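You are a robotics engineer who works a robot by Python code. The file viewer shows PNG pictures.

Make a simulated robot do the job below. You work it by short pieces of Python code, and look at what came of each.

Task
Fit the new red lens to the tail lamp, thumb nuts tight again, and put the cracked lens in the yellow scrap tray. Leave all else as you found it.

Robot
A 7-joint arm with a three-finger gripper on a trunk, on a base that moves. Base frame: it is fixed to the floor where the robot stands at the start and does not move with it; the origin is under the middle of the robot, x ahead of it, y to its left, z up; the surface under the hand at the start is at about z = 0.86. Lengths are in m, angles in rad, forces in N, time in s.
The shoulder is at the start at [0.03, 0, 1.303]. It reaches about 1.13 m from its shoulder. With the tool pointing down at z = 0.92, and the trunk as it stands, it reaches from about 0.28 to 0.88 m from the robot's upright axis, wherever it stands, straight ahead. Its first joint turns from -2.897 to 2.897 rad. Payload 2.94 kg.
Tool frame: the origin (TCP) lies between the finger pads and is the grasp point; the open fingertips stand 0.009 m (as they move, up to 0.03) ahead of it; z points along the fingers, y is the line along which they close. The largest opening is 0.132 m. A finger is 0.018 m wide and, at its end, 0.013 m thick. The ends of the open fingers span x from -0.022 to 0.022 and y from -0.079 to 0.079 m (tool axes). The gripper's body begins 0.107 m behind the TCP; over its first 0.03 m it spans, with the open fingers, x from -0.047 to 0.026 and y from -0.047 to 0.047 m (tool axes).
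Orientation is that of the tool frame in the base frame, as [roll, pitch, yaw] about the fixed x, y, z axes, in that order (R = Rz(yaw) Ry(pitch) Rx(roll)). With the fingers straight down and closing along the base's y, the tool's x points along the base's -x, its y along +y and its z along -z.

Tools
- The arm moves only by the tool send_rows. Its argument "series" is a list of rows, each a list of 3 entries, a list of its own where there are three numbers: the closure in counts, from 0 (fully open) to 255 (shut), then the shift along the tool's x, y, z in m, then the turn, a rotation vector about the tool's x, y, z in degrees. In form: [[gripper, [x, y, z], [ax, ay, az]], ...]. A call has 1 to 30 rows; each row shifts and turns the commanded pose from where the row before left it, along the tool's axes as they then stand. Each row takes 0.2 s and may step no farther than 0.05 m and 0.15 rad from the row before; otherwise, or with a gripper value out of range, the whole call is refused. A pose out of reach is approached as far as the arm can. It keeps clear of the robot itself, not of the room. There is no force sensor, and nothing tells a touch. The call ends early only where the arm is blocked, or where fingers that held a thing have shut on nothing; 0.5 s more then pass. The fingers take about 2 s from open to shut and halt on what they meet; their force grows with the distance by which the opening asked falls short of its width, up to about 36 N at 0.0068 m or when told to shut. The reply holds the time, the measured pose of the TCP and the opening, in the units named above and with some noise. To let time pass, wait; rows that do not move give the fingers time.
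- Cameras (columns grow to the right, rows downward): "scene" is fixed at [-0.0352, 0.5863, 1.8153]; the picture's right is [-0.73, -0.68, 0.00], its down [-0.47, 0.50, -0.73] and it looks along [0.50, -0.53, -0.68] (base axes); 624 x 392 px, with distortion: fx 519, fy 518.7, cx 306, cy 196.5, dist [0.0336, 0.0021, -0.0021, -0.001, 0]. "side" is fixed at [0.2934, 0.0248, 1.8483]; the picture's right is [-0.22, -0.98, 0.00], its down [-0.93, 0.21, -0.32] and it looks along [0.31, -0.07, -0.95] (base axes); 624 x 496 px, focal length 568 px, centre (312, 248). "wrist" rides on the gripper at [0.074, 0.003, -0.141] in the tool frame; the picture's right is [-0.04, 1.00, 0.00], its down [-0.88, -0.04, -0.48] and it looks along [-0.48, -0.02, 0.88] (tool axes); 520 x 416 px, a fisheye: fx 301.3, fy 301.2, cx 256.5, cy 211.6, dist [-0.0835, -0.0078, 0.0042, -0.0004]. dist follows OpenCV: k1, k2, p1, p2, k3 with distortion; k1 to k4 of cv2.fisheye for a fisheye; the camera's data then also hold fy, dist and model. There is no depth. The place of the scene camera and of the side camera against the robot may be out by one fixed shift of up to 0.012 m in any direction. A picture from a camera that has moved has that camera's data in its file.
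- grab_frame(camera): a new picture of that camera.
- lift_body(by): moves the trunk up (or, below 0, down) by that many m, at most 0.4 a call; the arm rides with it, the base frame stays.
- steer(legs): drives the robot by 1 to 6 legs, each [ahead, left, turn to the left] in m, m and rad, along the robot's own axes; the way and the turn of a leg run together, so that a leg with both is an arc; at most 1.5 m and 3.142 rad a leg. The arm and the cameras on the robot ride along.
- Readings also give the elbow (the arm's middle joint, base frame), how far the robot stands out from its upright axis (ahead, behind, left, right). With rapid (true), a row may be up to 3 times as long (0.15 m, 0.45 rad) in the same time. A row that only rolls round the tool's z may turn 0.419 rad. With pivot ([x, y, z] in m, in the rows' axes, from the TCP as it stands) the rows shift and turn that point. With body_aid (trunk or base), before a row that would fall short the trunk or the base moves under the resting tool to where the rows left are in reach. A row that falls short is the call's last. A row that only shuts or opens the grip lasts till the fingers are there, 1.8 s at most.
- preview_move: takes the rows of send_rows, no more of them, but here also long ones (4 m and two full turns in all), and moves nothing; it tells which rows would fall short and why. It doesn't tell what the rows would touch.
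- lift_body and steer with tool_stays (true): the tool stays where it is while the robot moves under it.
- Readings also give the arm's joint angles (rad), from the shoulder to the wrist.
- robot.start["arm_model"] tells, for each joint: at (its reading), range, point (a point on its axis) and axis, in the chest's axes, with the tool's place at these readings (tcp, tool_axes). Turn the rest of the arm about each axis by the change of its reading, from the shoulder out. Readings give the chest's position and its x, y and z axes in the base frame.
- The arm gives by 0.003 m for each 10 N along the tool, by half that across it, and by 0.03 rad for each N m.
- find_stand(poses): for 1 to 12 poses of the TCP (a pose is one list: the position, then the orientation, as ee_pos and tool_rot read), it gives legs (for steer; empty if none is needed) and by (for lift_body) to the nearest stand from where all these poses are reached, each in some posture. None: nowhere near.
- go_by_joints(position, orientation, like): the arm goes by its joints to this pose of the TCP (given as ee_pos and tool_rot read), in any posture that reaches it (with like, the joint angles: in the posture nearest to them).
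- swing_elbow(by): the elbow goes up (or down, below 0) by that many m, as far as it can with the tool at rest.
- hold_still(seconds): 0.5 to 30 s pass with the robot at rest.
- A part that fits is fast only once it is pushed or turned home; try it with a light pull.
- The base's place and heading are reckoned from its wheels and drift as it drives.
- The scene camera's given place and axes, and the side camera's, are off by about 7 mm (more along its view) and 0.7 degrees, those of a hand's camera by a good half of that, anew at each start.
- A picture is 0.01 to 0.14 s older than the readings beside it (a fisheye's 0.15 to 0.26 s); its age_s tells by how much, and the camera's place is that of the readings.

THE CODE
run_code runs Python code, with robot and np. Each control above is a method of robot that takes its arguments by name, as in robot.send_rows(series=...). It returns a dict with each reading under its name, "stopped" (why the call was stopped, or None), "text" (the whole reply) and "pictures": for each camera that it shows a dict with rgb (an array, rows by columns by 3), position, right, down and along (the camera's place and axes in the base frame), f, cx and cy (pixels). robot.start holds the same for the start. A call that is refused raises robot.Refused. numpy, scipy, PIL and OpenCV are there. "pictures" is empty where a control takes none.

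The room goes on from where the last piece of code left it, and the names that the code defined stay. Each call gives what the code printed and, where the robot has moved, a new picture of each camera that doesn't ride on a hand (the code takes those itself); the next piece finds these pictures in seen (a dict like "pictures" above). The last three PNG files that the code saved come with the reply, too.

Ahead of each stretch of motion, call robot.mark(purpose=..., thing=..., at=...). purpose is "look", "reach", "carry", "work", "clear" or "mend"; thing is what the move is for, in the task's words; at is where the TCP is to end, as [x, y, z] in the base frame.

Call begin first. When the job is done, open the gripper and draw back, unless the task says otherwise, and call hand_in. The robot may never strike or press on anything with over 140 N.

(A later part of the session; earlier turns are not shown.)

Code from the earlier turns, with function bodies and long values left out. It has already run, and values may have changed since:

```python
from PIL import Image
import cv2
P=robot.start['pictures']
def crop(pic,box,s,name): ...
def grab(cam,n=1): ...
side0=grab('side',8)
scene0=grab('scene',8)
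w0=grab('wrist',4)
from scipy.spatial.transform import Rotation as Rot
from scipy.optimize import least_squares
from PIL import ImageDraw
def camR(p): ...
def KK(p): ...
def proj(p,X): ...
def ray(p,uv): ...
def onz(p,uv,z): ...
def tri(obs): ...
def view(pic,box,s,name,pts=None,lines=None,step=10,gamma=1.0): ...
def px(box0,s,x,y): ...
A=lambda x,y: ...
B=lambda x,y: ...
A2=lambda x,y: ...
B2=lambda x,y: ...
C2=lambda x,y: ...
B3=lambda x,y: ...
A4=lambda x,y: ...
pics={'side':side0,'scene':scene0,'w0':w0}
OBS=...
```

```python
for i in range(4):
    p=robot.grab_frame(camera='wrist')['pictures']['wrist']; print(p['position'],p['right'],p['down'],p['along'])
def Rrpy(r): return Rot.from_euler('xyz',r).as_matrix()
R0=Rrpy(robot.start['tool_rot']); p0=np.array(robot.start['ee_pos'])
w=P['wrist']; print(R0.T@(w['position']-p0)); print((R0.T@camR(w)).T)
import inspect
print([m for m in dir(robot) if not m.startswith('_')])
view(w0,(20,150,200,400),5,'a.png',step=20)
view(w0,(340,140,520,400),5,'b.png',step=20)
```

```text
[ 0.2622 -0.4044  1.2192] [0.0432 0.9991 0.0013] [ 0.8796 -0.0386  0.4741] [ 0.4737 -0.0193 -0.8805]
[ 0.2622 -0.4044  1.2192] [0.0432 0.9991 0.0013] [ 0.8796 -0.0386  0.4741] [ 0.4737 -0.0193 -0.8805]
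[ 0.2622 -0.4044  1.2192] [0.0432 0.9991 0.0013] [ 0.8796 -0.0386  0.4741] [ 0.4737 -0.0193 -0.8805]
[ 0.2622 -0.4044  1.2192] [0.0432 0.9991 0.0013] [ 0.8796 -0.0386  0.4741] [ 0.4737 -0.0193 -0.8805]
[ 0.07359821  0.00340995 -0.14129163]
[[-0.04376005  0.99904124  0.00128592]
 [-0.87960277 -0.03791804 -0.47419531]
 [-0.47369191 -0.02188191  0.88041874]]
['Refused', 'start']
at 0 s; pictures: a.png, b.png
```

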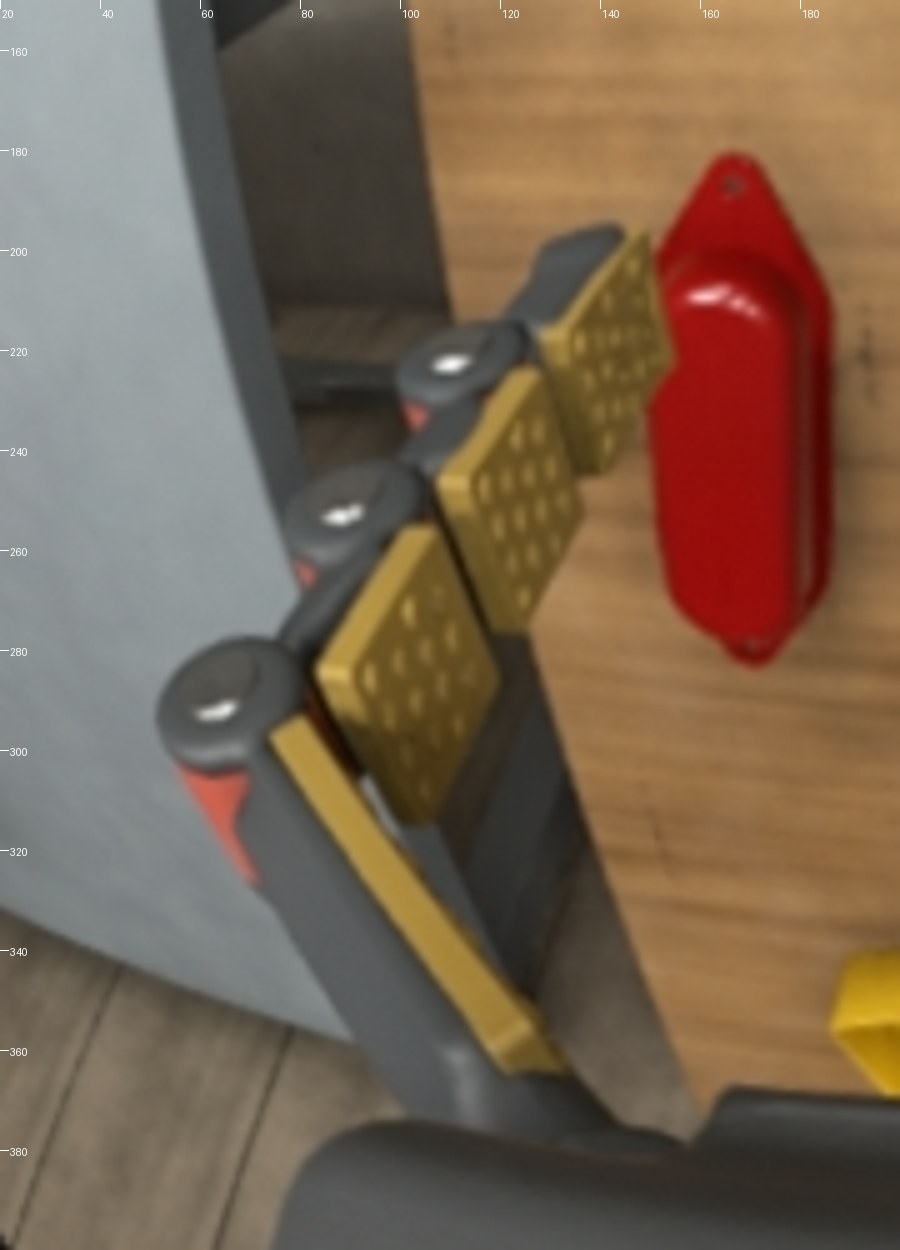

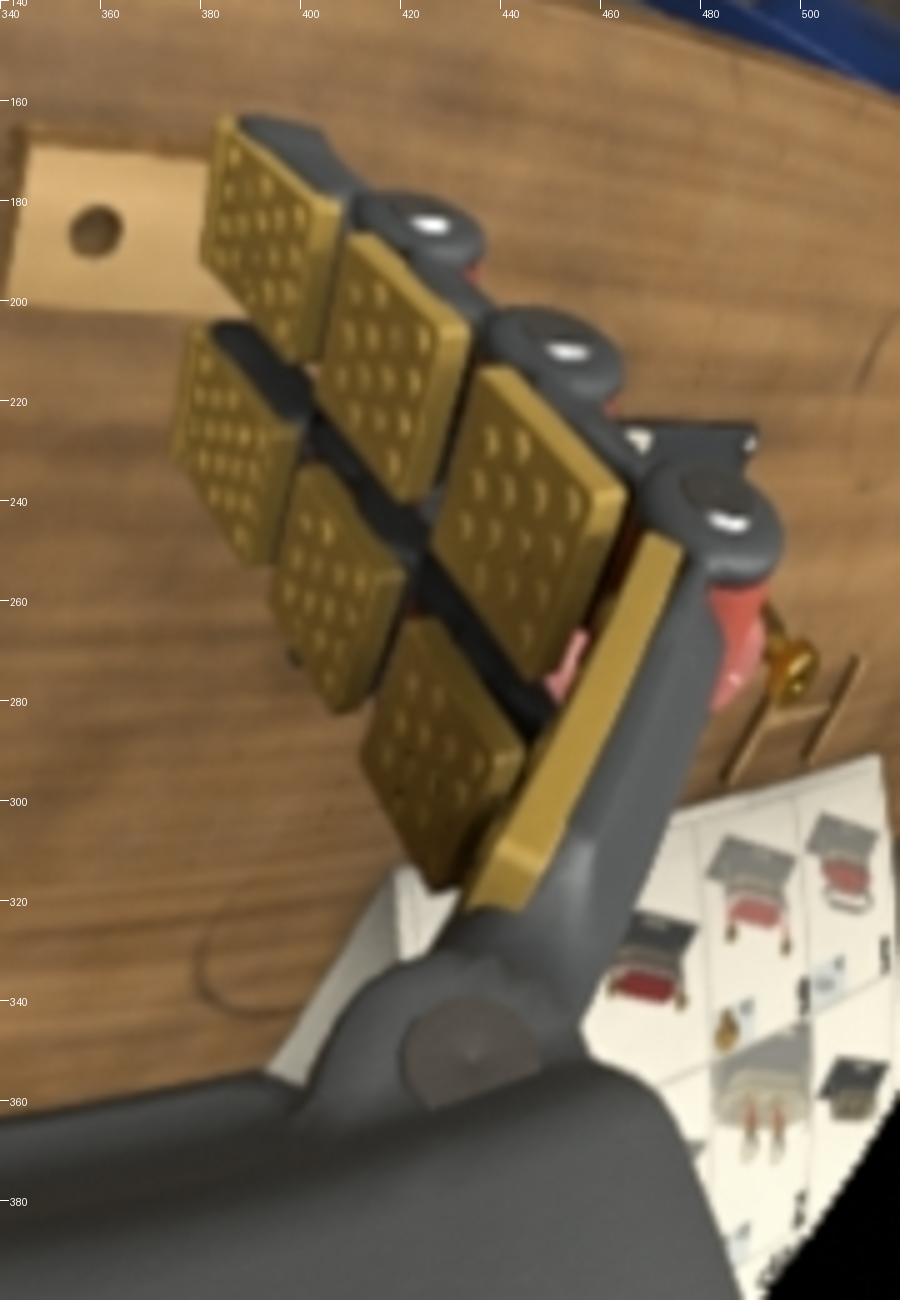

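```python
HE_t=R0.T@(w['position']-p0); HE_R=R0.T@camR(w)   # nominal hand-eye (refined later from more readings)
def toolpose(p):
    R=camR(p)@HE_R.T; return p['position']-R@HE_t,R
def adj(p,d):
    q=dict(p); R=camR(p); q['position']=p['position']+R@d[:3]; R2=R@Rot.from_rotvec(d[3:6]).as_matrix()
    q['right'],q['down'],q['along']=R2.T; return q
def toolcam(d):
    q=dict(w0); q['position']=HE_t; q['right'],q['down'],q['along']=HE_R.T; return adj(q,d)
TIPS=[((0.009,-0.066,0.009),(149.6,196.4)),((-0.009,-0.066,0.009),(155.4,223)),((0.022,0.066,0.009),(383.4,163.6)),((0.004,0.066,0.009),(379.8,192.4)),((-0.004,0.066,0.009),(378.4,205)),((-0.022,0.066,0.009),(374,230.4))]
print(proj(toolcam(np.zeros(6)),[t[0] for t in TIPS])-np.array([t[1] for t in TIPS]))
D2=lambda x,y:px((340,140),5,x,y)
OBS['rackFL']['w0']=D2(806,760); OBS['rackFR']['w0']=D2(727,780)
OBS['rackFL']['side']=np.array([157.1,219.3]); OBS['rackFR']['side']=np.array([202,214.7])
OBS['rackFL']['scene']=px((155,235),12,192,424); OBS['rackFR']['scene']=px((155,235),12,560,208)
OBS['rackNL']={'side':np.array([157.8,254.9]),'scene':px((155,235),12,385,640),'w0':D2(862,658)}
OBS['rackNR']={'side':np.array([204,250]),'scene':px((155,235),12,767,420)}
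OBS['sNL']['w0']=D2(750,441)
# points that ride on the tool, seen by fixed cameras: (picture, wrist picture giving pose, tool point, pixel, sigma)
TOOLOBS=[('scene','w0',(0,-0.066,0.009),B2(1200,275),1.0),
         ('scene','w0',(0.013,0.076,0.009),B2(1043,447),1.5),
         ('side','w0',(-0.013,0.078,0.009),A2(897,915),1.5)]
GROUPS=[['nutL','nutR'],['sNL','sNR','sFL'],['hL','hR','bNR','bFR'],['lensN','lensF'],['ring','tcorner'],['trayFL','trayFR','trayNR','trayNL'],['rackFL','rackFR','rackNL','rackNR']]
SIG={'tcorner':1.5,'trayFL':1,'trayFR':1,'trayNR':1,'trayNL':1,'ring':1.2}
def kind(c): return 'side' if c.startswith('side') else 'scene' if c.startswith('scene') else 'wrist'
CAL={k:np.zeros(6) for k in('side','scene','wrist')}; PTS={}
def BA(verbose=True):
    names=list(OBS)
    x0=np.concatenate([CAL['side'],CAL['scene'],CAL['wrist']]+[PTS[n] if n in PTS else tri([(adj(pics[c],CAL[kind(c)]),uv) for c,uv in OBS[n].items()])[0] for n in names])
    bycam={}
    for i,n in enumerate(names):
        for c,uv in OBS[n].items(): bycam.setdefault(c,[]).append((i,uv,SIG.get(n,0.4)))
    def res(x,det=False):
        cal={'side':x[:6],'scene':x[6:12],'wrist':x[12:18]}; X=x[18:].reshape(-1,3); r=[]; D={}
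        for c,L in bycam.items():
            e=proj(adj(pics[c],cal[kind(c)]),X[[l[0] for l in L]])-np.array([l[1] for l in L])
            r.append((e/np.array([l[2] for l in L])[:,None]).ravel())
            for l,ee in zip(L,e): D.setdefault(names[l[0]],{})[c]=ee.round(1).tolist()
        e=proj(toolcam(cal['wrist']),[t[0] for t in TIPS])-np.array([t[1] for t in TIPS]); r.append(e.ravel()/1.0); D['tips']=e.round(1).tolist()
        for c,wc,X_,uv,s in TOOLOBS:
            t,R=toolpose(pics[wc]); e=proj(adj(pics[c],cal[kind(c)]),t+R@np.array(X_))[0]-uv; r.append(e/s); D.setdefault('tool',[]).append(e.round(1).tolist())
        for g in GROUPS:
            z=X[[names.index(n) for n in g],2]; r.append((z-z.mean())/0.0003)
        for k,(a,b) in {'side':(0.009,0.010),'scene':(0.009,0.010),'wrist':(0.003,0.006)}.items():
            r.append(cal[k][:3]/a); r.append(cal[k][3:]/b)
        r.append([(X[names.index('ring'),2]-0.86)/0.01])
        return D if det else np.concatenate(r)
    s=least_squares(res,x0,loss='soft_l1',f_scale=1.5,x_scale=0.01)
    CAL.update(side=s.x[:6],scene=s.x[6:12],wrist=s.x[12:18]); X=s.x[18:].reshape(-1,3)
    sd=np.sqrt(np.diag(np.linalg.inv(s.jac.T@s.jac)))
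    for n,x in zip(names,X): PTS[n]=x
    D=res(s.x,True)
    if verbose:
        for k in CAL: print(k,CAL[k].round(4))
        print('sd wrist',sd[12:18].round(4))
        for i,n in enumerate(names): print(n,PTS[n].round(4),sd[18+3*i:21+3*i].round(4),D[n])
        print(D['tips'],D['tool'])
np.set_printoptions(suppress=True,linewidth=200)
BA()
```

```text
[[ -6.96249038  -5.07690224]
 [ -6.79517903  -4.78726587]
 [-10.52078602  -2.5868697 ]
 [ -9.98555804  -2.19515598]
 [-10.14026959  -2.49961826]
 [ -9.53212953  -1.94626671]]
side [ 0.0003  0.0001  0.0012 -0.0012 -0.0048 -0.0076]
scene [-0.0078 -0.0038  0.0008  0.0065  0.0058 -0.0082]
wrist [-0.0053 -0.0025  0.0027 -0.0024 -0.0013  0.0086]
sd wrist [0.0009 0.0008 0.0007 0.0046 0.0043 0.0033]
nutL [0.555  0.0136 0.9571] [0.0025 0.0025 0.0028] {'side': [-0.1, -0.1], 'scene': [0.3, 0.0]}
nutR [ 0.539  -0.1505  0.9571] [0.0021 0.0019 0.0028] {'side': [0.0, -0.0], 'scene': [0.0, 0.1]}
chip [ 0.547  -0.0632  0.9467] [0.0023 0.0022 0.0032] {'side': [0.1, 0.1], 'scene': [-0.1, -0.0]}
sNL [0.514  0.0328 0.8643] [0.0024 0.0027 0.0031] {'side': [0.0, 0.3], 'scene': [0.0, 0.7], 'w0': [-0.3, 0.8]}
sNR [ 0.4953 -0.1624  0.8642] [0.002  0.0019 0.0031] {'side': [0.1, 0.4], 'scene': [-0.4, -0.6]}
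sFL [0.5991 0.0245 0.8642] [0.0028 0.0027 0.0031] {'side': [-0.0, 0.1], 'scene': [-0.1, -0.2]}
hL [ 0.4197 -0.2328  0.8755] [0.0015 0.0014 0.0022] {'side': [-0.1, 0.0], 'scene': [0.1, -0.1]}
hR [ 0.4147 -0.2832  0.8755] [0.0014 0.0011 0.0021] {'side': [0.0, -0.1], 'scene': [-0.0, 0.1], 'w0': [0.0, -0.1]}
bNR [ 0.3904 -0.3032  0.8754] [0.0013 0.0011 0.0021] {'side': [0.1, -0.1], 'scene': [0.2, -0.2], 'w0': [0.2, -0.0]}
bFR [ 0.4343 -0.3072  0.8756] [0.0014 0.0011 0.0022] {'side': [-0.2, -0.1], 'scene': [-0.3, -0.1], 'w0': [-0.2, -0.3]}
ring [ 0.5295 -0.3954  0.8524] [0.0027 0.0019 0.004 ] {'side': [-0.1, 0.3], 'scene': [0.3, 0.2], 'w0': [-0.1, 0.5]}
lensN [ 0.4111 -0.5369  0.8569] [0.0015 0.0017 0.0032] {'side': [0.1, -0.0], 'scene': [0.2, 0.3], 'w0': [0.1, 0.2]}
lensF [ 0.5729 -0.5658  0.8569] [0.0025 0.0021 0.0032] {'side': [-0.1, -0.0], 'scene': [0.0, 0.0], 'w0': [-0.1, -0.0]}
tcorner [ 0.3023 -0.6251  0.8524] [0.0023 0.0038 0.004 ] {'scene': [0.1, -0.2], 'w0': [0.1, 0.0]}
trayFL [ 0.8148 -0.3139  0.8873] [0.005  0.0035 0.0057] {'side': [-0.0, -0.2], 'scene': [0.2, 0.3]}
trayFR [ 0.8742 -0.5436  0.8873] [0.0056 0.0049 0.0057] {'side': [-0.2, -0.1], 'scene': [0.3, -0.0]}
trayNR [ 0.7517 -0.5757  0.8873] [0.0046 0.0048 0.0057] {'side': [0.0, -0.0], 'scene': [-0.1, 0.1]}
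trayNL [ 0.6905 -0.3457  0.8873] [0.004  0.0034 0.0057] {'side': [-0.1, -0.0], 'scene': [0.2, -0.1]}
rackFL [0.7341 0.2283 0.8607] [0.0039 0.004  0.0038] {'side': [-0.1, -0.2], 'scene': [0.2, -0.1], 'w0': [0.2, -0.1]}
rackFR [0.7257 0.1449 0.8607] [0.0037 0.0035 0.0038] {'side': [0.0, -0.1], 'scene': [0.1, 0.4], 'w0': [0.0, 0.1]}
rackNL [0.6644 0.2353 0.8607] [0.0036 0.0039 0.0038] {'side': [0.1, -0.2], 'scene': [-0.0, 0.1], 'w0': [0.1, -0.3]}
rackNR [0.6552 0.1513 0.8607] [0.0034 0.0035 0.0038] {'side': [0.2, 0.3], 'scene': [-0.5, -0.2]}
[[-0.2, -0.9], [0.2, -0.2], [-0.2, -0.1], [0.0, 0.3], [-0.2, 0.0], [0.1, 0.5]] [[-0.7, -0.2], [-0.2, 0.4], [-0.1, -0.1]]
at 0 s; pictures: none, as the robot has not moved
```

```python
RD=np.diag([-1.,1,-1])
def Rpsi(psi): return Rot.from_rotvec([0,0,psi]).as_matrix()@RD
class S: pass
S.p=p0.copy(); S.R=R0.copy(); S.psi=0.0; S.g=0
LOG=[]
def mkrows(poses):
    p,R=S.p.copy(),S.R.copy(); rows=[]
    for g,q,Rq in poses:
        d=R.T@(q-p); wv=Rot.from_matrix(R.T@Rq).as_rotvec()
        rows.append([int(round(g)),[float(round(x,6)) for x in d],[float(round(x,4)) for x in np.degrees(wv)]]); p,R=q,Rq
    return rows
def state(r):
    print('t',r['t'],'stopped',r['stopped'],'pos',r['ee_pos'],'cmd',S.p.round(4),'rot',r['tool_rot'],'psi',round(S.psi,3),'w',r['width'],'g',S.g,'q',r['joint angles'])
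def send(poses,psis=None,quiet=False):
    r=None
    for i in range(0,len(poses),30):
        ch=poses[i:i+30]; r=robot.send_rows(series=mkrows(ch))
        S.g,S.p,S.R=int(round(ch[-1][0])),np.array(ch[-1][1]),ch[-1][2]
        if psis is not None: S.psi=psis[min(i+30,len(poses))-1]
        S.r=r; LOG.append((S.g,S.p.copy(),S.R.copy(),{k:v for k,v in r.items() if k!='pictures'}))
        if r['stopped']: print('STOPPED',r['text']); raise RuntimeError('stopped')
    if not quiet: state(r)
    return r
def ease(n,ramp=3):
    v=np.minimum(np.minimum(np.arange(1,n+1),np.arange(n,0,-1))/ramp,1.0); return np.cumsum(v)/v.sum()
def plan(wps,v=0.035,wmax=0.145,ramp=3,rad=0.03):
    # wps: (pos,psi,grip[,step]) ; corners are rounded, speed is ramped at both ends
    Q=[np.r_[S.p,S.psi,S.g]]+[np.r_[w_[0],w_[1],w_[2]] for w_ in wps]; T=[0]
    for a,b,w_ in zip(Q[:-1],Q[1:],wps):
        vv=w_[3] if len(w_)>3 else v
        T.append(T[-1]+max(np.linalg.norm(b[:3]-a[:3])/vv,abs(b[3]-a[3])/wmax,0.3))
    Q=np.array(Q); T=np.array(T); n=1
    while np.diff(np.r_[0,ease(n,ramp)]).max()*T[-1]>1.0001: n+=1
    f=lambda t:np.array([np.interp(t,T,Q[:,j]) for j in range(5)]).T
    out=[]
    for t in ease(n,ramp)*T[-1]:
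        h=min(1.2,t,T[-1]-t); out.append(f(t+np.linspace(-h,h,9)).mean(0))
    return np.array(out)
TILT=np.eye(3)
def go(wps,quiet=False,**k):
    o=plan(wps,**k); return send([(x[4],x[:3],Rpsi(x[3])@TILT) for x in o],list(o[:,3]),quiet)
def wpic(name,n=3):
    p=grab('wrist',n); pics[name]=p; t,R=toolpose(p)
    print(name,'tool',t.round(4),'err mm',((t-S.p)*1000).round(1),'rot err',Rot.from_matrix(R@S.R.T).as_rotvec().round(4)); return p
def C(name): return adj(pics[name],CAL[kind(name)])
nR=PTS['nutR'].copy()
robot.mark(purpose='reach',thing='right thumb nut',at=[float(nR[0]),float(nR[1]),0.978])
r=go([((0.44,-0.275,1.07),-1.6,165)])
print(r['text'],r['pictures'].keys())
w1=wpic('w1'); view(w1,(0,0,520,416),2.5,'a.png',step=20)
```

```text
t 4.1 stopped None pos [0.4398, -0.2735, 1.0706] cmd [ 0.44  -0.275  1.07 ] rot [-3.137, 0.003, 1.54] psi -1.6 w 0.0461 g 165 q [0.59, 0.164, 0.586, 1.789, -0.007, 0.6, 1.016]
t: 4.1
ee_pos: [0.4398, -0.2735, 1.0706]
tool_rot: [-3.137, 0.003, 1.54]
width: 0.0461
joint angles: [0.59, 0.164, 0.586, 1.789, -0.007, 0.6, 1.016]
elbow: [0.2116, -0.1227, 1.6606]
joints allow a turn about the tool's z of: [1.92, -4.014]
trunk travel left (down, up): [-0.366, 0.174]
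robot x, y, heading: [0.0028, 0.0019, -0.005]
stands out: [0.507, 0.27, 0.272, 0.336]
chest position: [0.0055, -0.0013, 1.3021]
chest axes: [[1.0, 0.0, -0.0036], [0.0, 1.0, 0.0011], [0.0036, -0.0011, 1.0]] dict_keys([])
w1 tool [ 0.4388 -0.2733  1.071 ] err mm [-1.2  1.7  1. ] rot err [-0.0059  0.0035  0.0022]
at 4 s; pictures: scene, side, a.png
```

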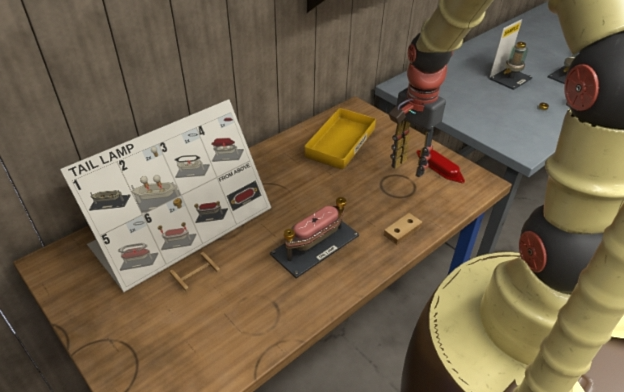

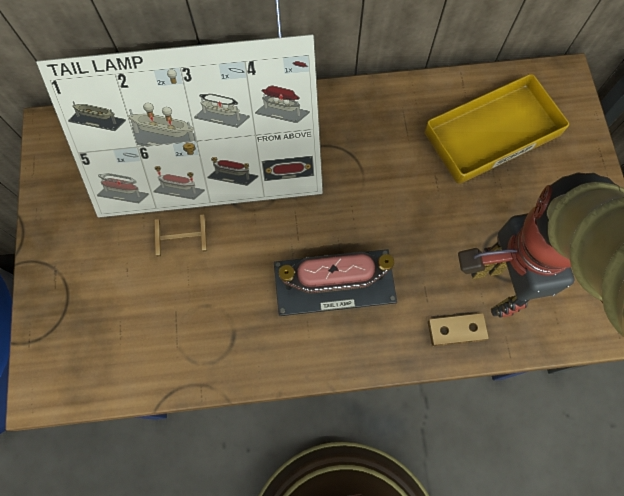

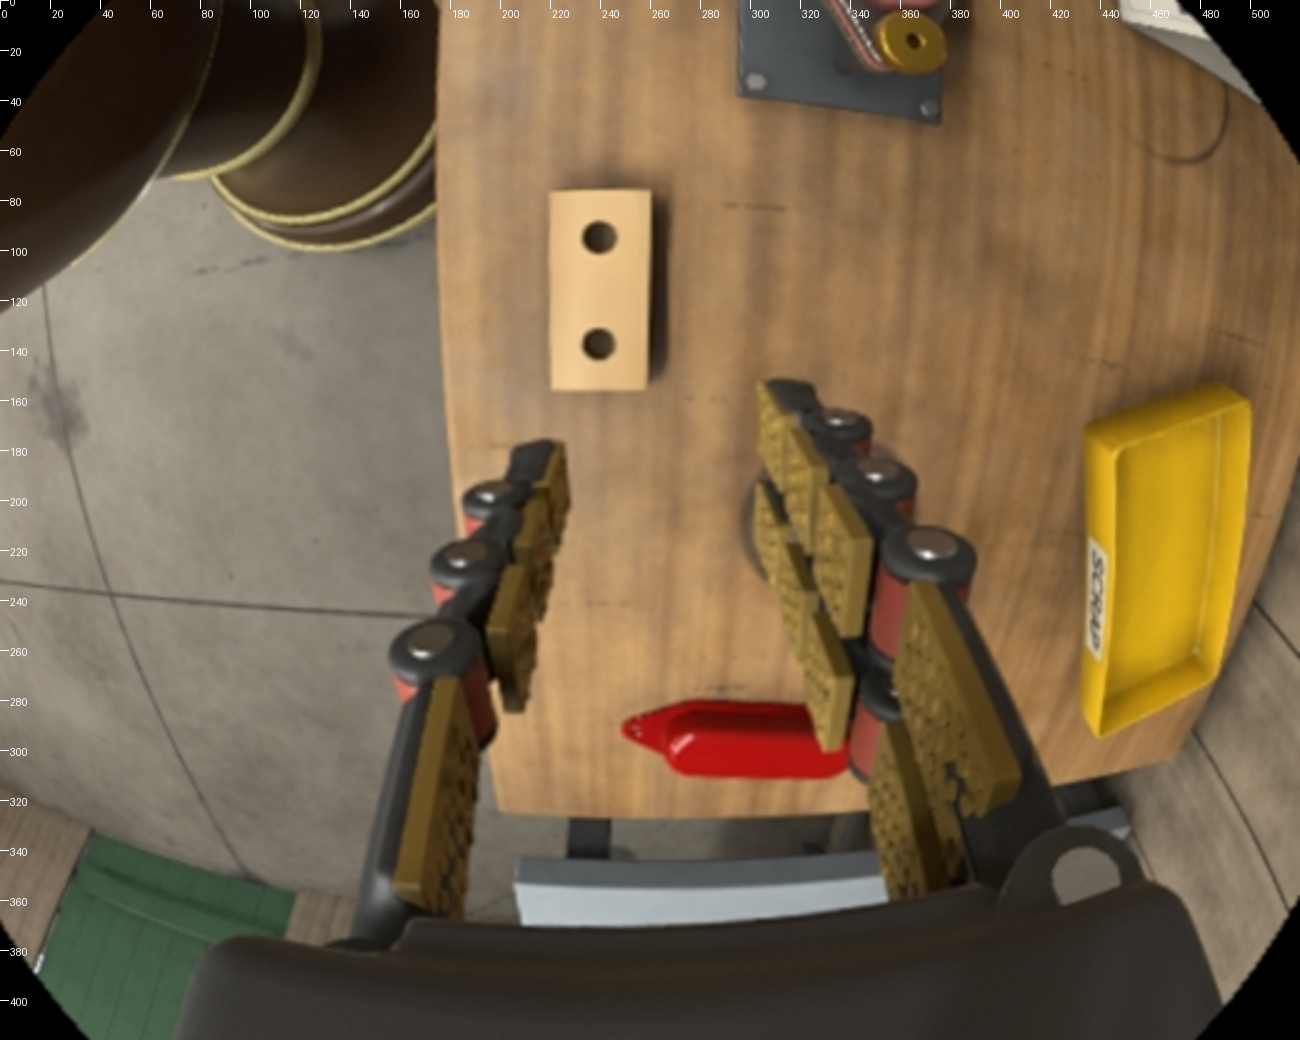

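```python
HEL=[(P['wrist'],robot.start),(w1,S.r)]
view(w1,(210,0,390,165),7,'a.png',step=20)
view(w1,(180,140,350,335),6,'b.png',step=20)
view(w1,(420,140,520,305),6,'c.png',step=20)
pics['scene1']=grab('scene',4)
```

```text
at 4 s; pictures: a.png, b.png, c.png
```

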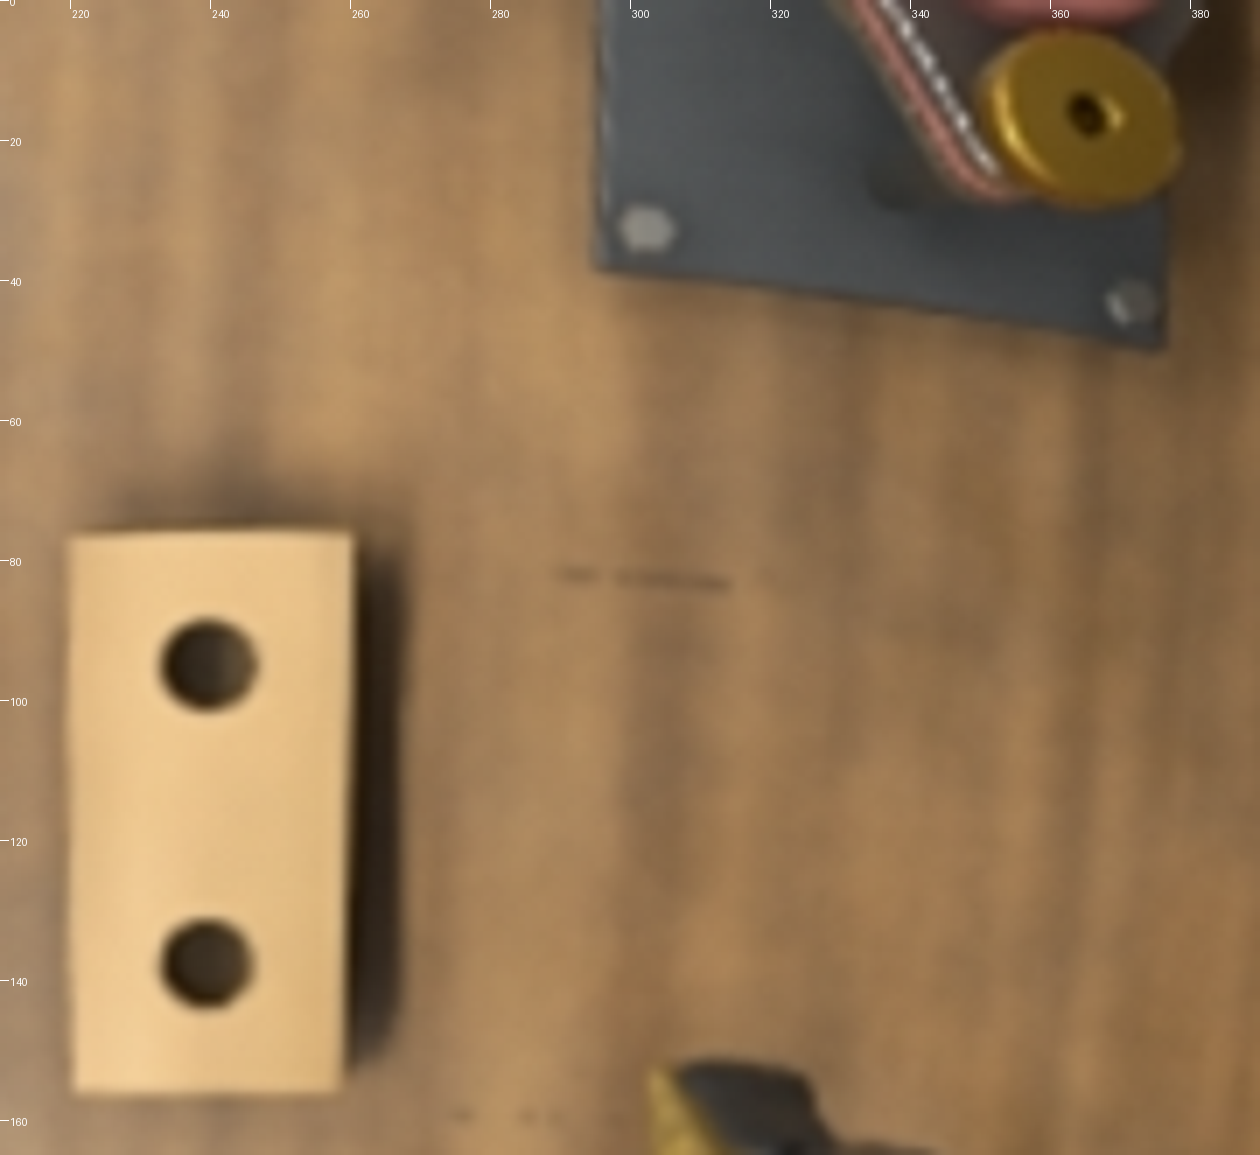

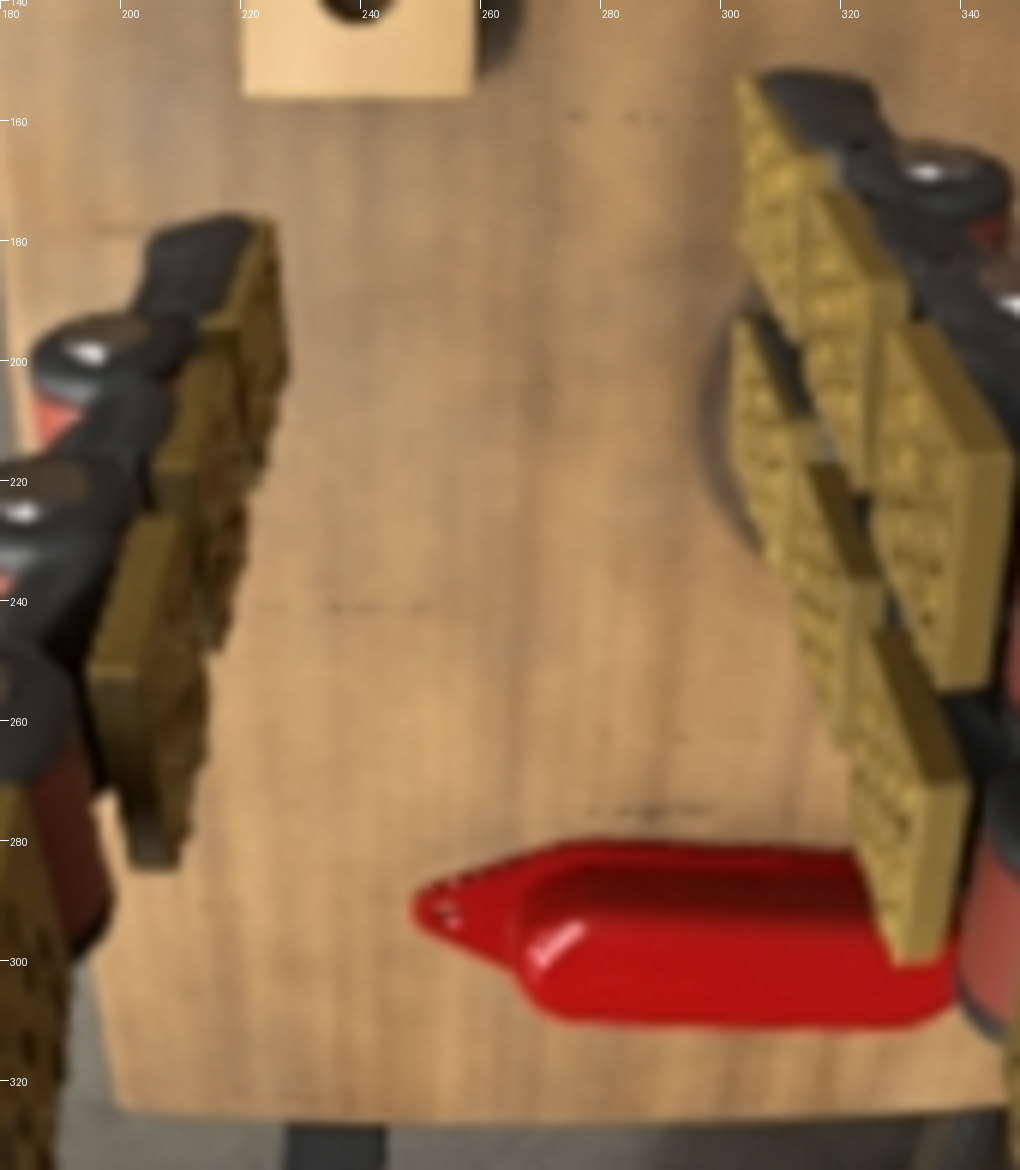

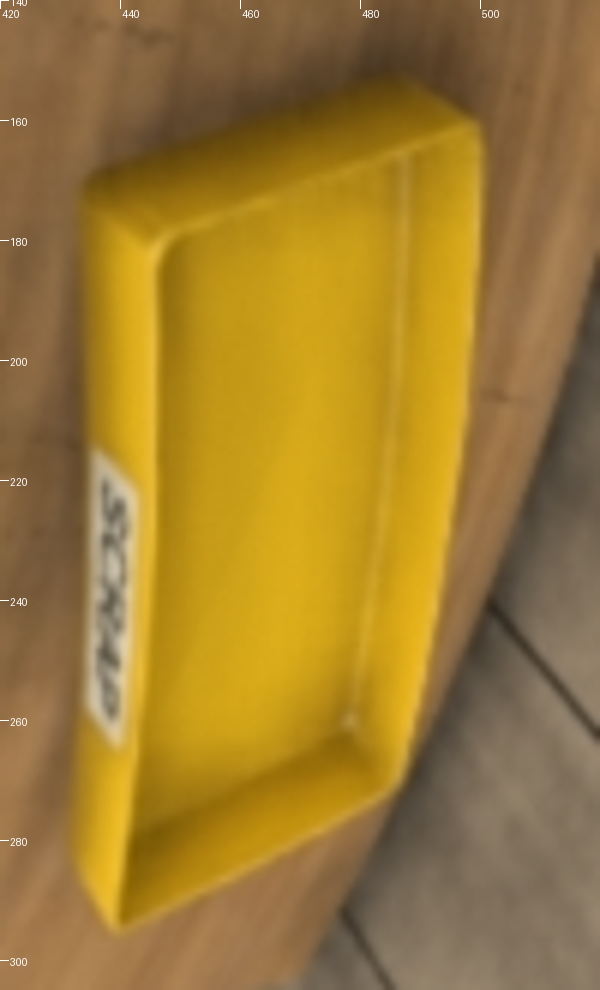

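```python
a=lambda x,y:px((210,0),7,x,y); b=lambda x,y:px((180,140),6,x,y); c=lambda x,y:px((420,140),6,x,y)
def add(cam,**kw):
    for k,v in kw.items(): OBS.setdefault(k,{})[cam]=np.array(v,float)
add('w1',hL=a(208,665),hR=a(207,963),bNR=a(72,1095),bFR=a(345,1094),sNR=a(648,229),nutR=a(1093,115),sFR=a(1133,301),bNL=a(68,535),bFL=a(355,532),
    lensN=b(445,912),tcorner=b(117,1110),trayNL=c(160,243),trayFL=c(480,124),trayFR=c(400,785),trayNR=c(120,930))
add('side',sFR=A(1079,158),bNL=A2(92,943),bFL=A2(63,774))
add('scene',bNL=B2(612,868),bFL=B2(535,811))
GROUPS[1].append('sFR'); GROUPS[2]+=['bNL','bFL']
def updHE():
    global HE_t,HE_R
    ts=[];Rs=[]
    for p,r in HEL:
        Rs.append(Rrpy(r['tool_rot']).T@camR(p))
    HE_R=Rot.from_matrix(Rs).mean().as_matrix()
    for p,r in HEL:
        R=camR(p)@HE_R.T; ts.append(R.T@(p['position']-np.array(r['ee_pos'])))
    HE_t=np.clip(np.mean(ts,0),[0.0735,0.0025,-0.1415],[0.0745,0.0035,-0.1405]); print('HE',np.mean(ts,0).round(5),np.std(ts,0).round(5),len(ts))
updHE(); BA()
def fittips(obs,wd):
    tc=toolcam(CAL['wrist'])
    def f(x): return np.concatenate([proj(tc,(X,x[1]+sg*x[2]/2,x[0]))[0]-uv for X,sg,uv in obs])
    s=least_squares(f,[0.02,0,wd]); print('tip z,yc,width',s.x.round(4),s.fun.round(1))
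fittips([(0.009,-1,b(277,218)),(-0.009,-1,b(291,372)),(0.022,1,b(737,76)),(0.004,1,b(738,243)),(-0.004,1,b(730,314)),(-0.022,1,b(729,462))],0.046)
```

```text
HE [ 0.0739   0.00268 -0.14136] [0.00008 0.0005  0.00018] 2
side [ 0.0014 -0.0025  0.0024 -0.0044 -0.0056 -0.0066]
scene [-0.0068 -0.0023  0.0021  0.008   0.0058 -0.0072]
wrist [-0.0052 -0.0024  0.0029 -0.0014  0.0008  0.0097]
sd wrist [0.0005 0.0005 0.0007 0.0026 0.0016 0.0031]
nutL [0.5543 0.0132 0.9579] [0.0015 0.0014 0.0018] {'side': [-0.1, -0.1], 'scene': [0.1, 0.1]}
nutR [ 0.5383 -0.1507  0.9579] [0.0009 0.0008 0.0018] {'side': [0.2, -0.1], 'scene': [-0.1, 0.1], 'w1': [-0.0, -0.1]}
chip [ 0.5461 -0.0633  0.948 ] [0.0014 0.0013 0.0025] {'side': [0.1, 0.1], 'scene': [-0.2, -0.1]}
sNL [0.513  0.0326 0.8662] [0.0014 0.0015 0.0019] {'side': [0.1, 0.3], 'scene': [0.0, 0.6], 'w0': [-0.2, 0.9]}
sNR [ 0.4943 -0.1616  0.8661] [0.0008 0.0008 0.0019] {'side': [-0.1, 0.3], 'scene': [-0.6, -0.5], 'w1': [-0.1, 0.2]}
sFL [0.5978 0.0243 0.8661] [0.0016 0.0016 0.0019] {'side': [-0.0, 0.1], 'scene': [-0.1, -0.2]}
hL [ 0.4188 -0.2325  0.8766] [0.0006 0.0006 0.0013] {'side': [0.1, 0.1], 'scene': [0.1, 0.0], 'w1': [0.1, -0.1]}
hR [ 0.414  -0.2825  0.8766] [0.0005 0.0005 0.0012] {'side': [-0.0, -0.2], 'scene': [-0.1, 0.2], 'w1': [0.0, 0.2], 'w0': [0.1, -0.2]}
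bNR [ 0.3896 -0.3028  0.8766] [0.0004 0.0005 0.0012] {'side': [0.2, -0.1], 'scene': [0.2, -0.1], 'w1': [0.2, -0.2], 'w0': [0.1, -0.2]}
bFR [ 0.434  -0.3067  0.8766] [0.0005 0.0005 0.0013] {'side': [-0.2, -0.4], 'scene': [-0.5, -0.1], 'w1': [-0.5, -0.0], 'w0': [-0.3, -0.1]}
ring [ 0.5278 -0.3942  0.8547] [0.002  0.0015 0.0032] {'side': [0.1, 0.3], 'scene': [0.4, 0.2], 'w0': [0.1, 0.6]}
lensN [ 0.4097 -0.5349  0.8592] [0.0007 0.0009 0.0019] {'side': [0.2, 0.1], 'scene': [0.2, 0.3], 'w1': [0.2, -0.1], 'w0': [0.1, 0.1]}
lensF [ 0.5707 -0.5635  0.8592] [0.0011 0.0011 0.0019] {'side': [0.0, 0.1], 'scene': [0.0, 0.2], 'w0': [-0.0, 0.2]}
tcorner [ 0.3011 -0.6225  0.8547] [0.0019 0.0032 0.0032] {'scene': [0.1, -0.1], 'w1': [0.7, -0.2], 'w0': [-0.0, -0.5]}
trayFL [ 0.8083 -0.3095  0.8957] [0.0032 0.0021 0.0034] {'side': [-0.5, -0.0], 'scene': [0.3, -0.1], 'w1': [-0.0, 0.3]}
trayFR [ 0.8673 -0.5371  0.8957] [0.0036 0.0033 0.0034] {'side': [-0.4, -0.3], 'scene': [0.4, -0.4], 'w1': [-0.6, -0.2]}
trayNR [ 0.7464 -0.5689  0.8957] [0.0029 0.0033 0.0034] {'side': [-0.3, -0.2], 'scene': [-0.2, -0.4], 'w1': [-0.7, -0.0]}
trayNL [ 0.6862 -0.3413  0.8957] [0.0025 0.002  0.0034] {'side': [-0.6, -0.2], 'scene': [0.1, -0.9], 'w1': [-0.6, 0.1]}
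rackFL [0.7326 0.2274 0.8626] [0.0025 0.0024 0.0025] {'side': [-0.1, -0.2], 'scene': [0.3, -0.1], 'w0': [0.2, -0.2]}
rackFR [0.724  0.1442 0.8626] [0.0022 0.0021 0.0025] {'side': [-0.0, -0.2], 'scene': [0.2, 0.4], 'w0': [0.0, 0.1]}
rackNL [0.6631 0.2344 0.8627] [0.0023 0.0024 0.0025] {'side': [0.1, -0.2], 'scene': [-0.0, 0.1], 'w0': [0.1, -0.3]}
rackNR [0.6538 0.1507 0.8626] [0.0021 0.002  0.0025] {'side': [0.2, 0.3], 'scene': [-0.4, -0.2]}
sFR [ 0.5789 -0.1694  0.8662] [0.0011 0.0009 0.0019] {'side': [0.0, 0.3], 'w1': [0.2, 0.0]}
bNL [ 0.3989 -0.2084  0.8766] [0.0006 0.0007 0.0013] {'side': [-0.0, -0.2], 'scene': [0.7, -0.0], 'w1': [0.0, -0.2]}
bFL [ 0.4433 -0.2126  0.8766] [0.0006 0.0007 0.0013] {'side': [-0.3, 0.1], 'scene': [0.1, -0.4], 'w1': [-0.0, 0.1]}
[[-0.3, -0.9], [0.1, -0.2], [-0.2, 0.0], [0.0, 0.4], [-0.3, 0.1], [-0.0, 0.6]] [[-1.1, -0.1], [-0.7, 0.5], [-0.5, -0.2]]
tip z,yc,width [ 0.0305 -0.0003  0.0462] [-0.1 -0.2  0.2  0.7 -0.2 -0.5 -0.6 -0.3  0.6 -0.2  0.2  0.3]
at 4 s; pictures: none, as the robot has not moved
```

```python
nR=PTS['nutR'].copy()
r=go([((nR[0]+0.001,nR[1]-0.0015,1.015),-3.2,175)])
w2=wpic('w2'); HEL.append((w2,S.r)); view(w2,(0,0,520,416),2.5,'a.png',step=20,pts=proj(C('w2'),list(PTS.values())))
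view(w2,(180,90,400,290),6,'b.png',step=20,gamma=0.8)
```

```text
t 7.9 stopped None pos [0.5381, -0.1532, 1.0164] cmd [ 0.5393 -0.1522  1.015 ] rot [3.137, 0.002, -0.059] psi -3.2 w 0.0434 g 175 q [0.291, 0.314, 0.611, 1.663, -0.003, 0.548, 2.911]
w2 tool [ 0.5391 -0.1527  1.0153] err mm [-0.2 -0.4  0.3] rot err [-0.0018  0.0003 -0.0015]
at 8 s; pictures: scene, side, a.png, b.png
```

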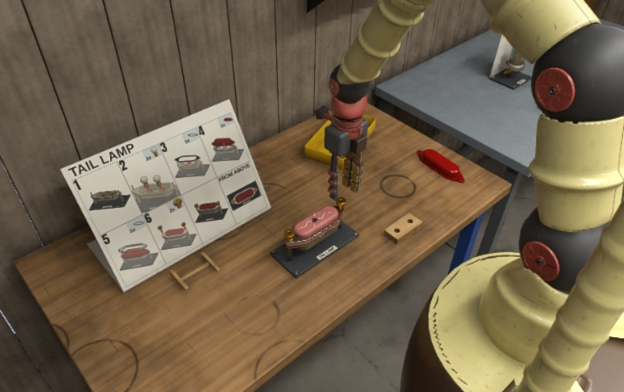

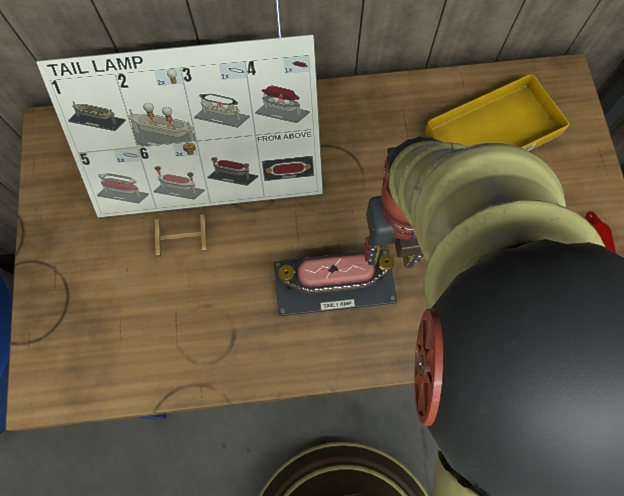

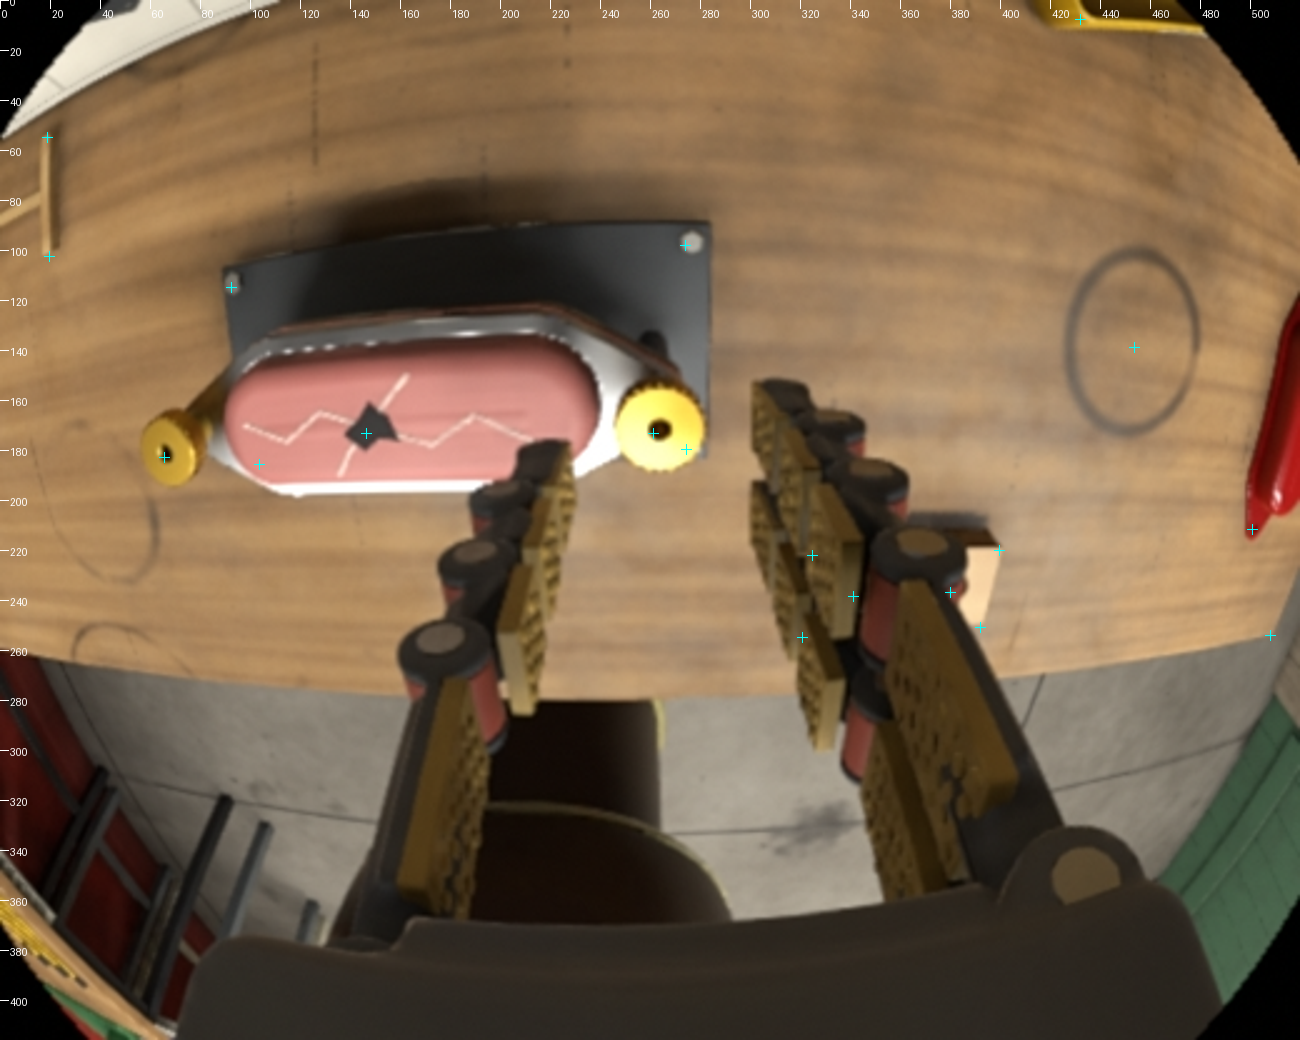

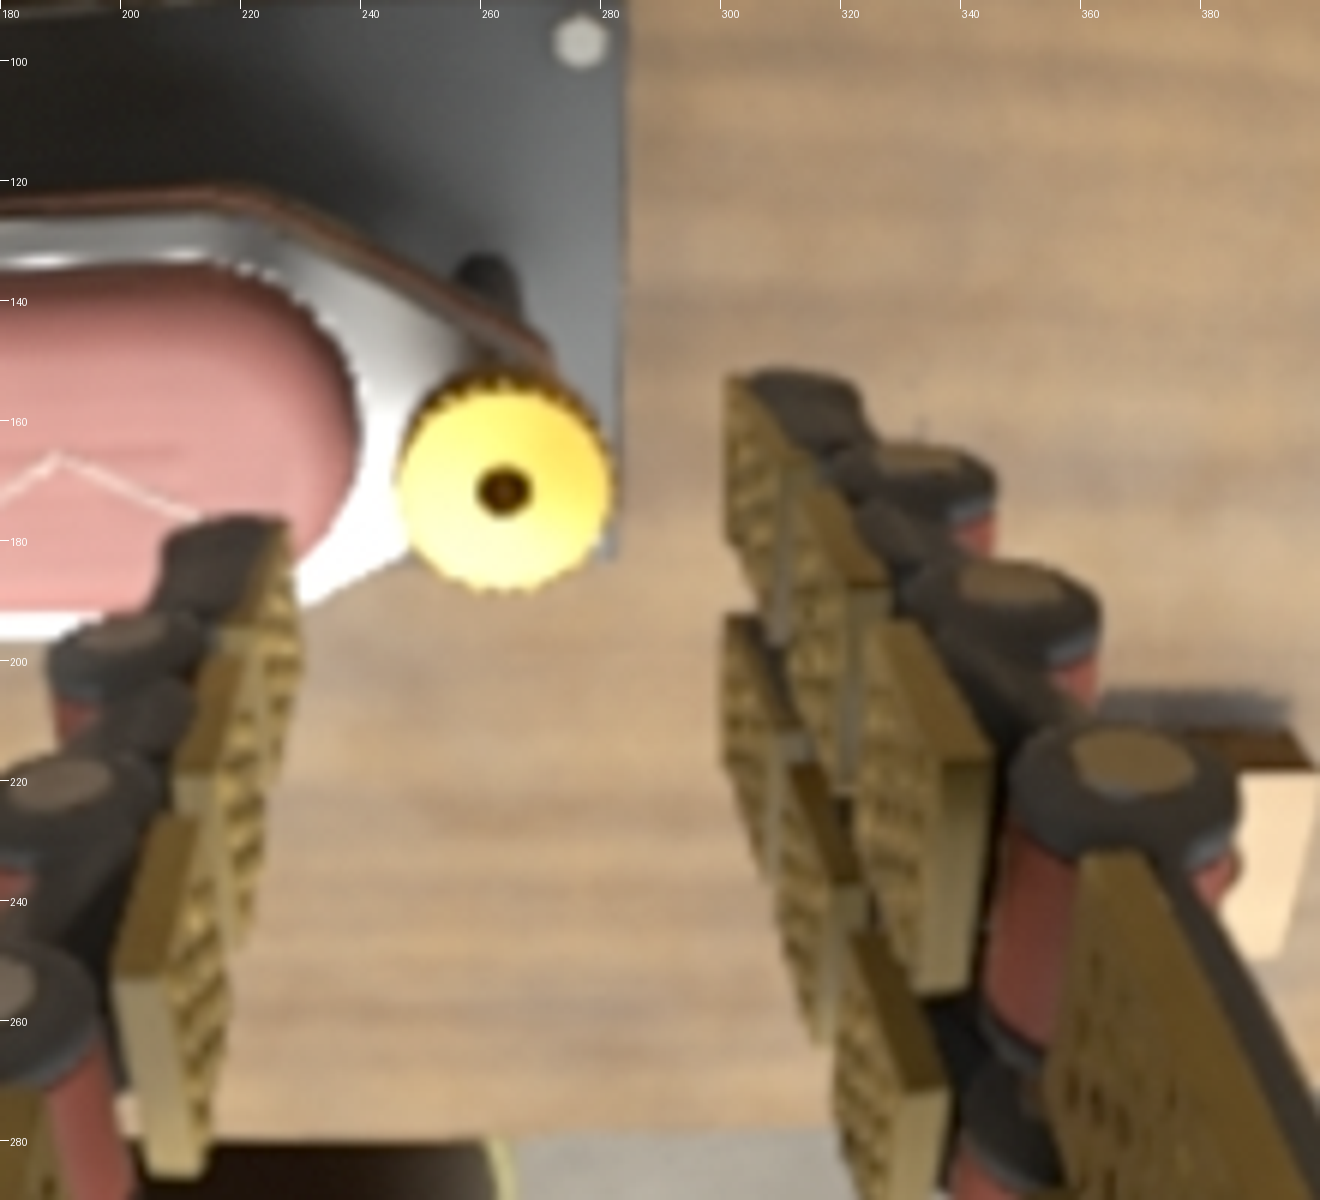

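```python
view(w2,(0,40,200,210),7,'a.png',step=20)
view(w2,(370,85,520,270),6,'b.png',step=20)
pics['scene2']=grab('scene',6); view(pics['scene2'],(300,150,380,240),12,'c.png',gamma=0.7)
```

```text
at 8 s; pictures: a.png, b.png, c.png
```

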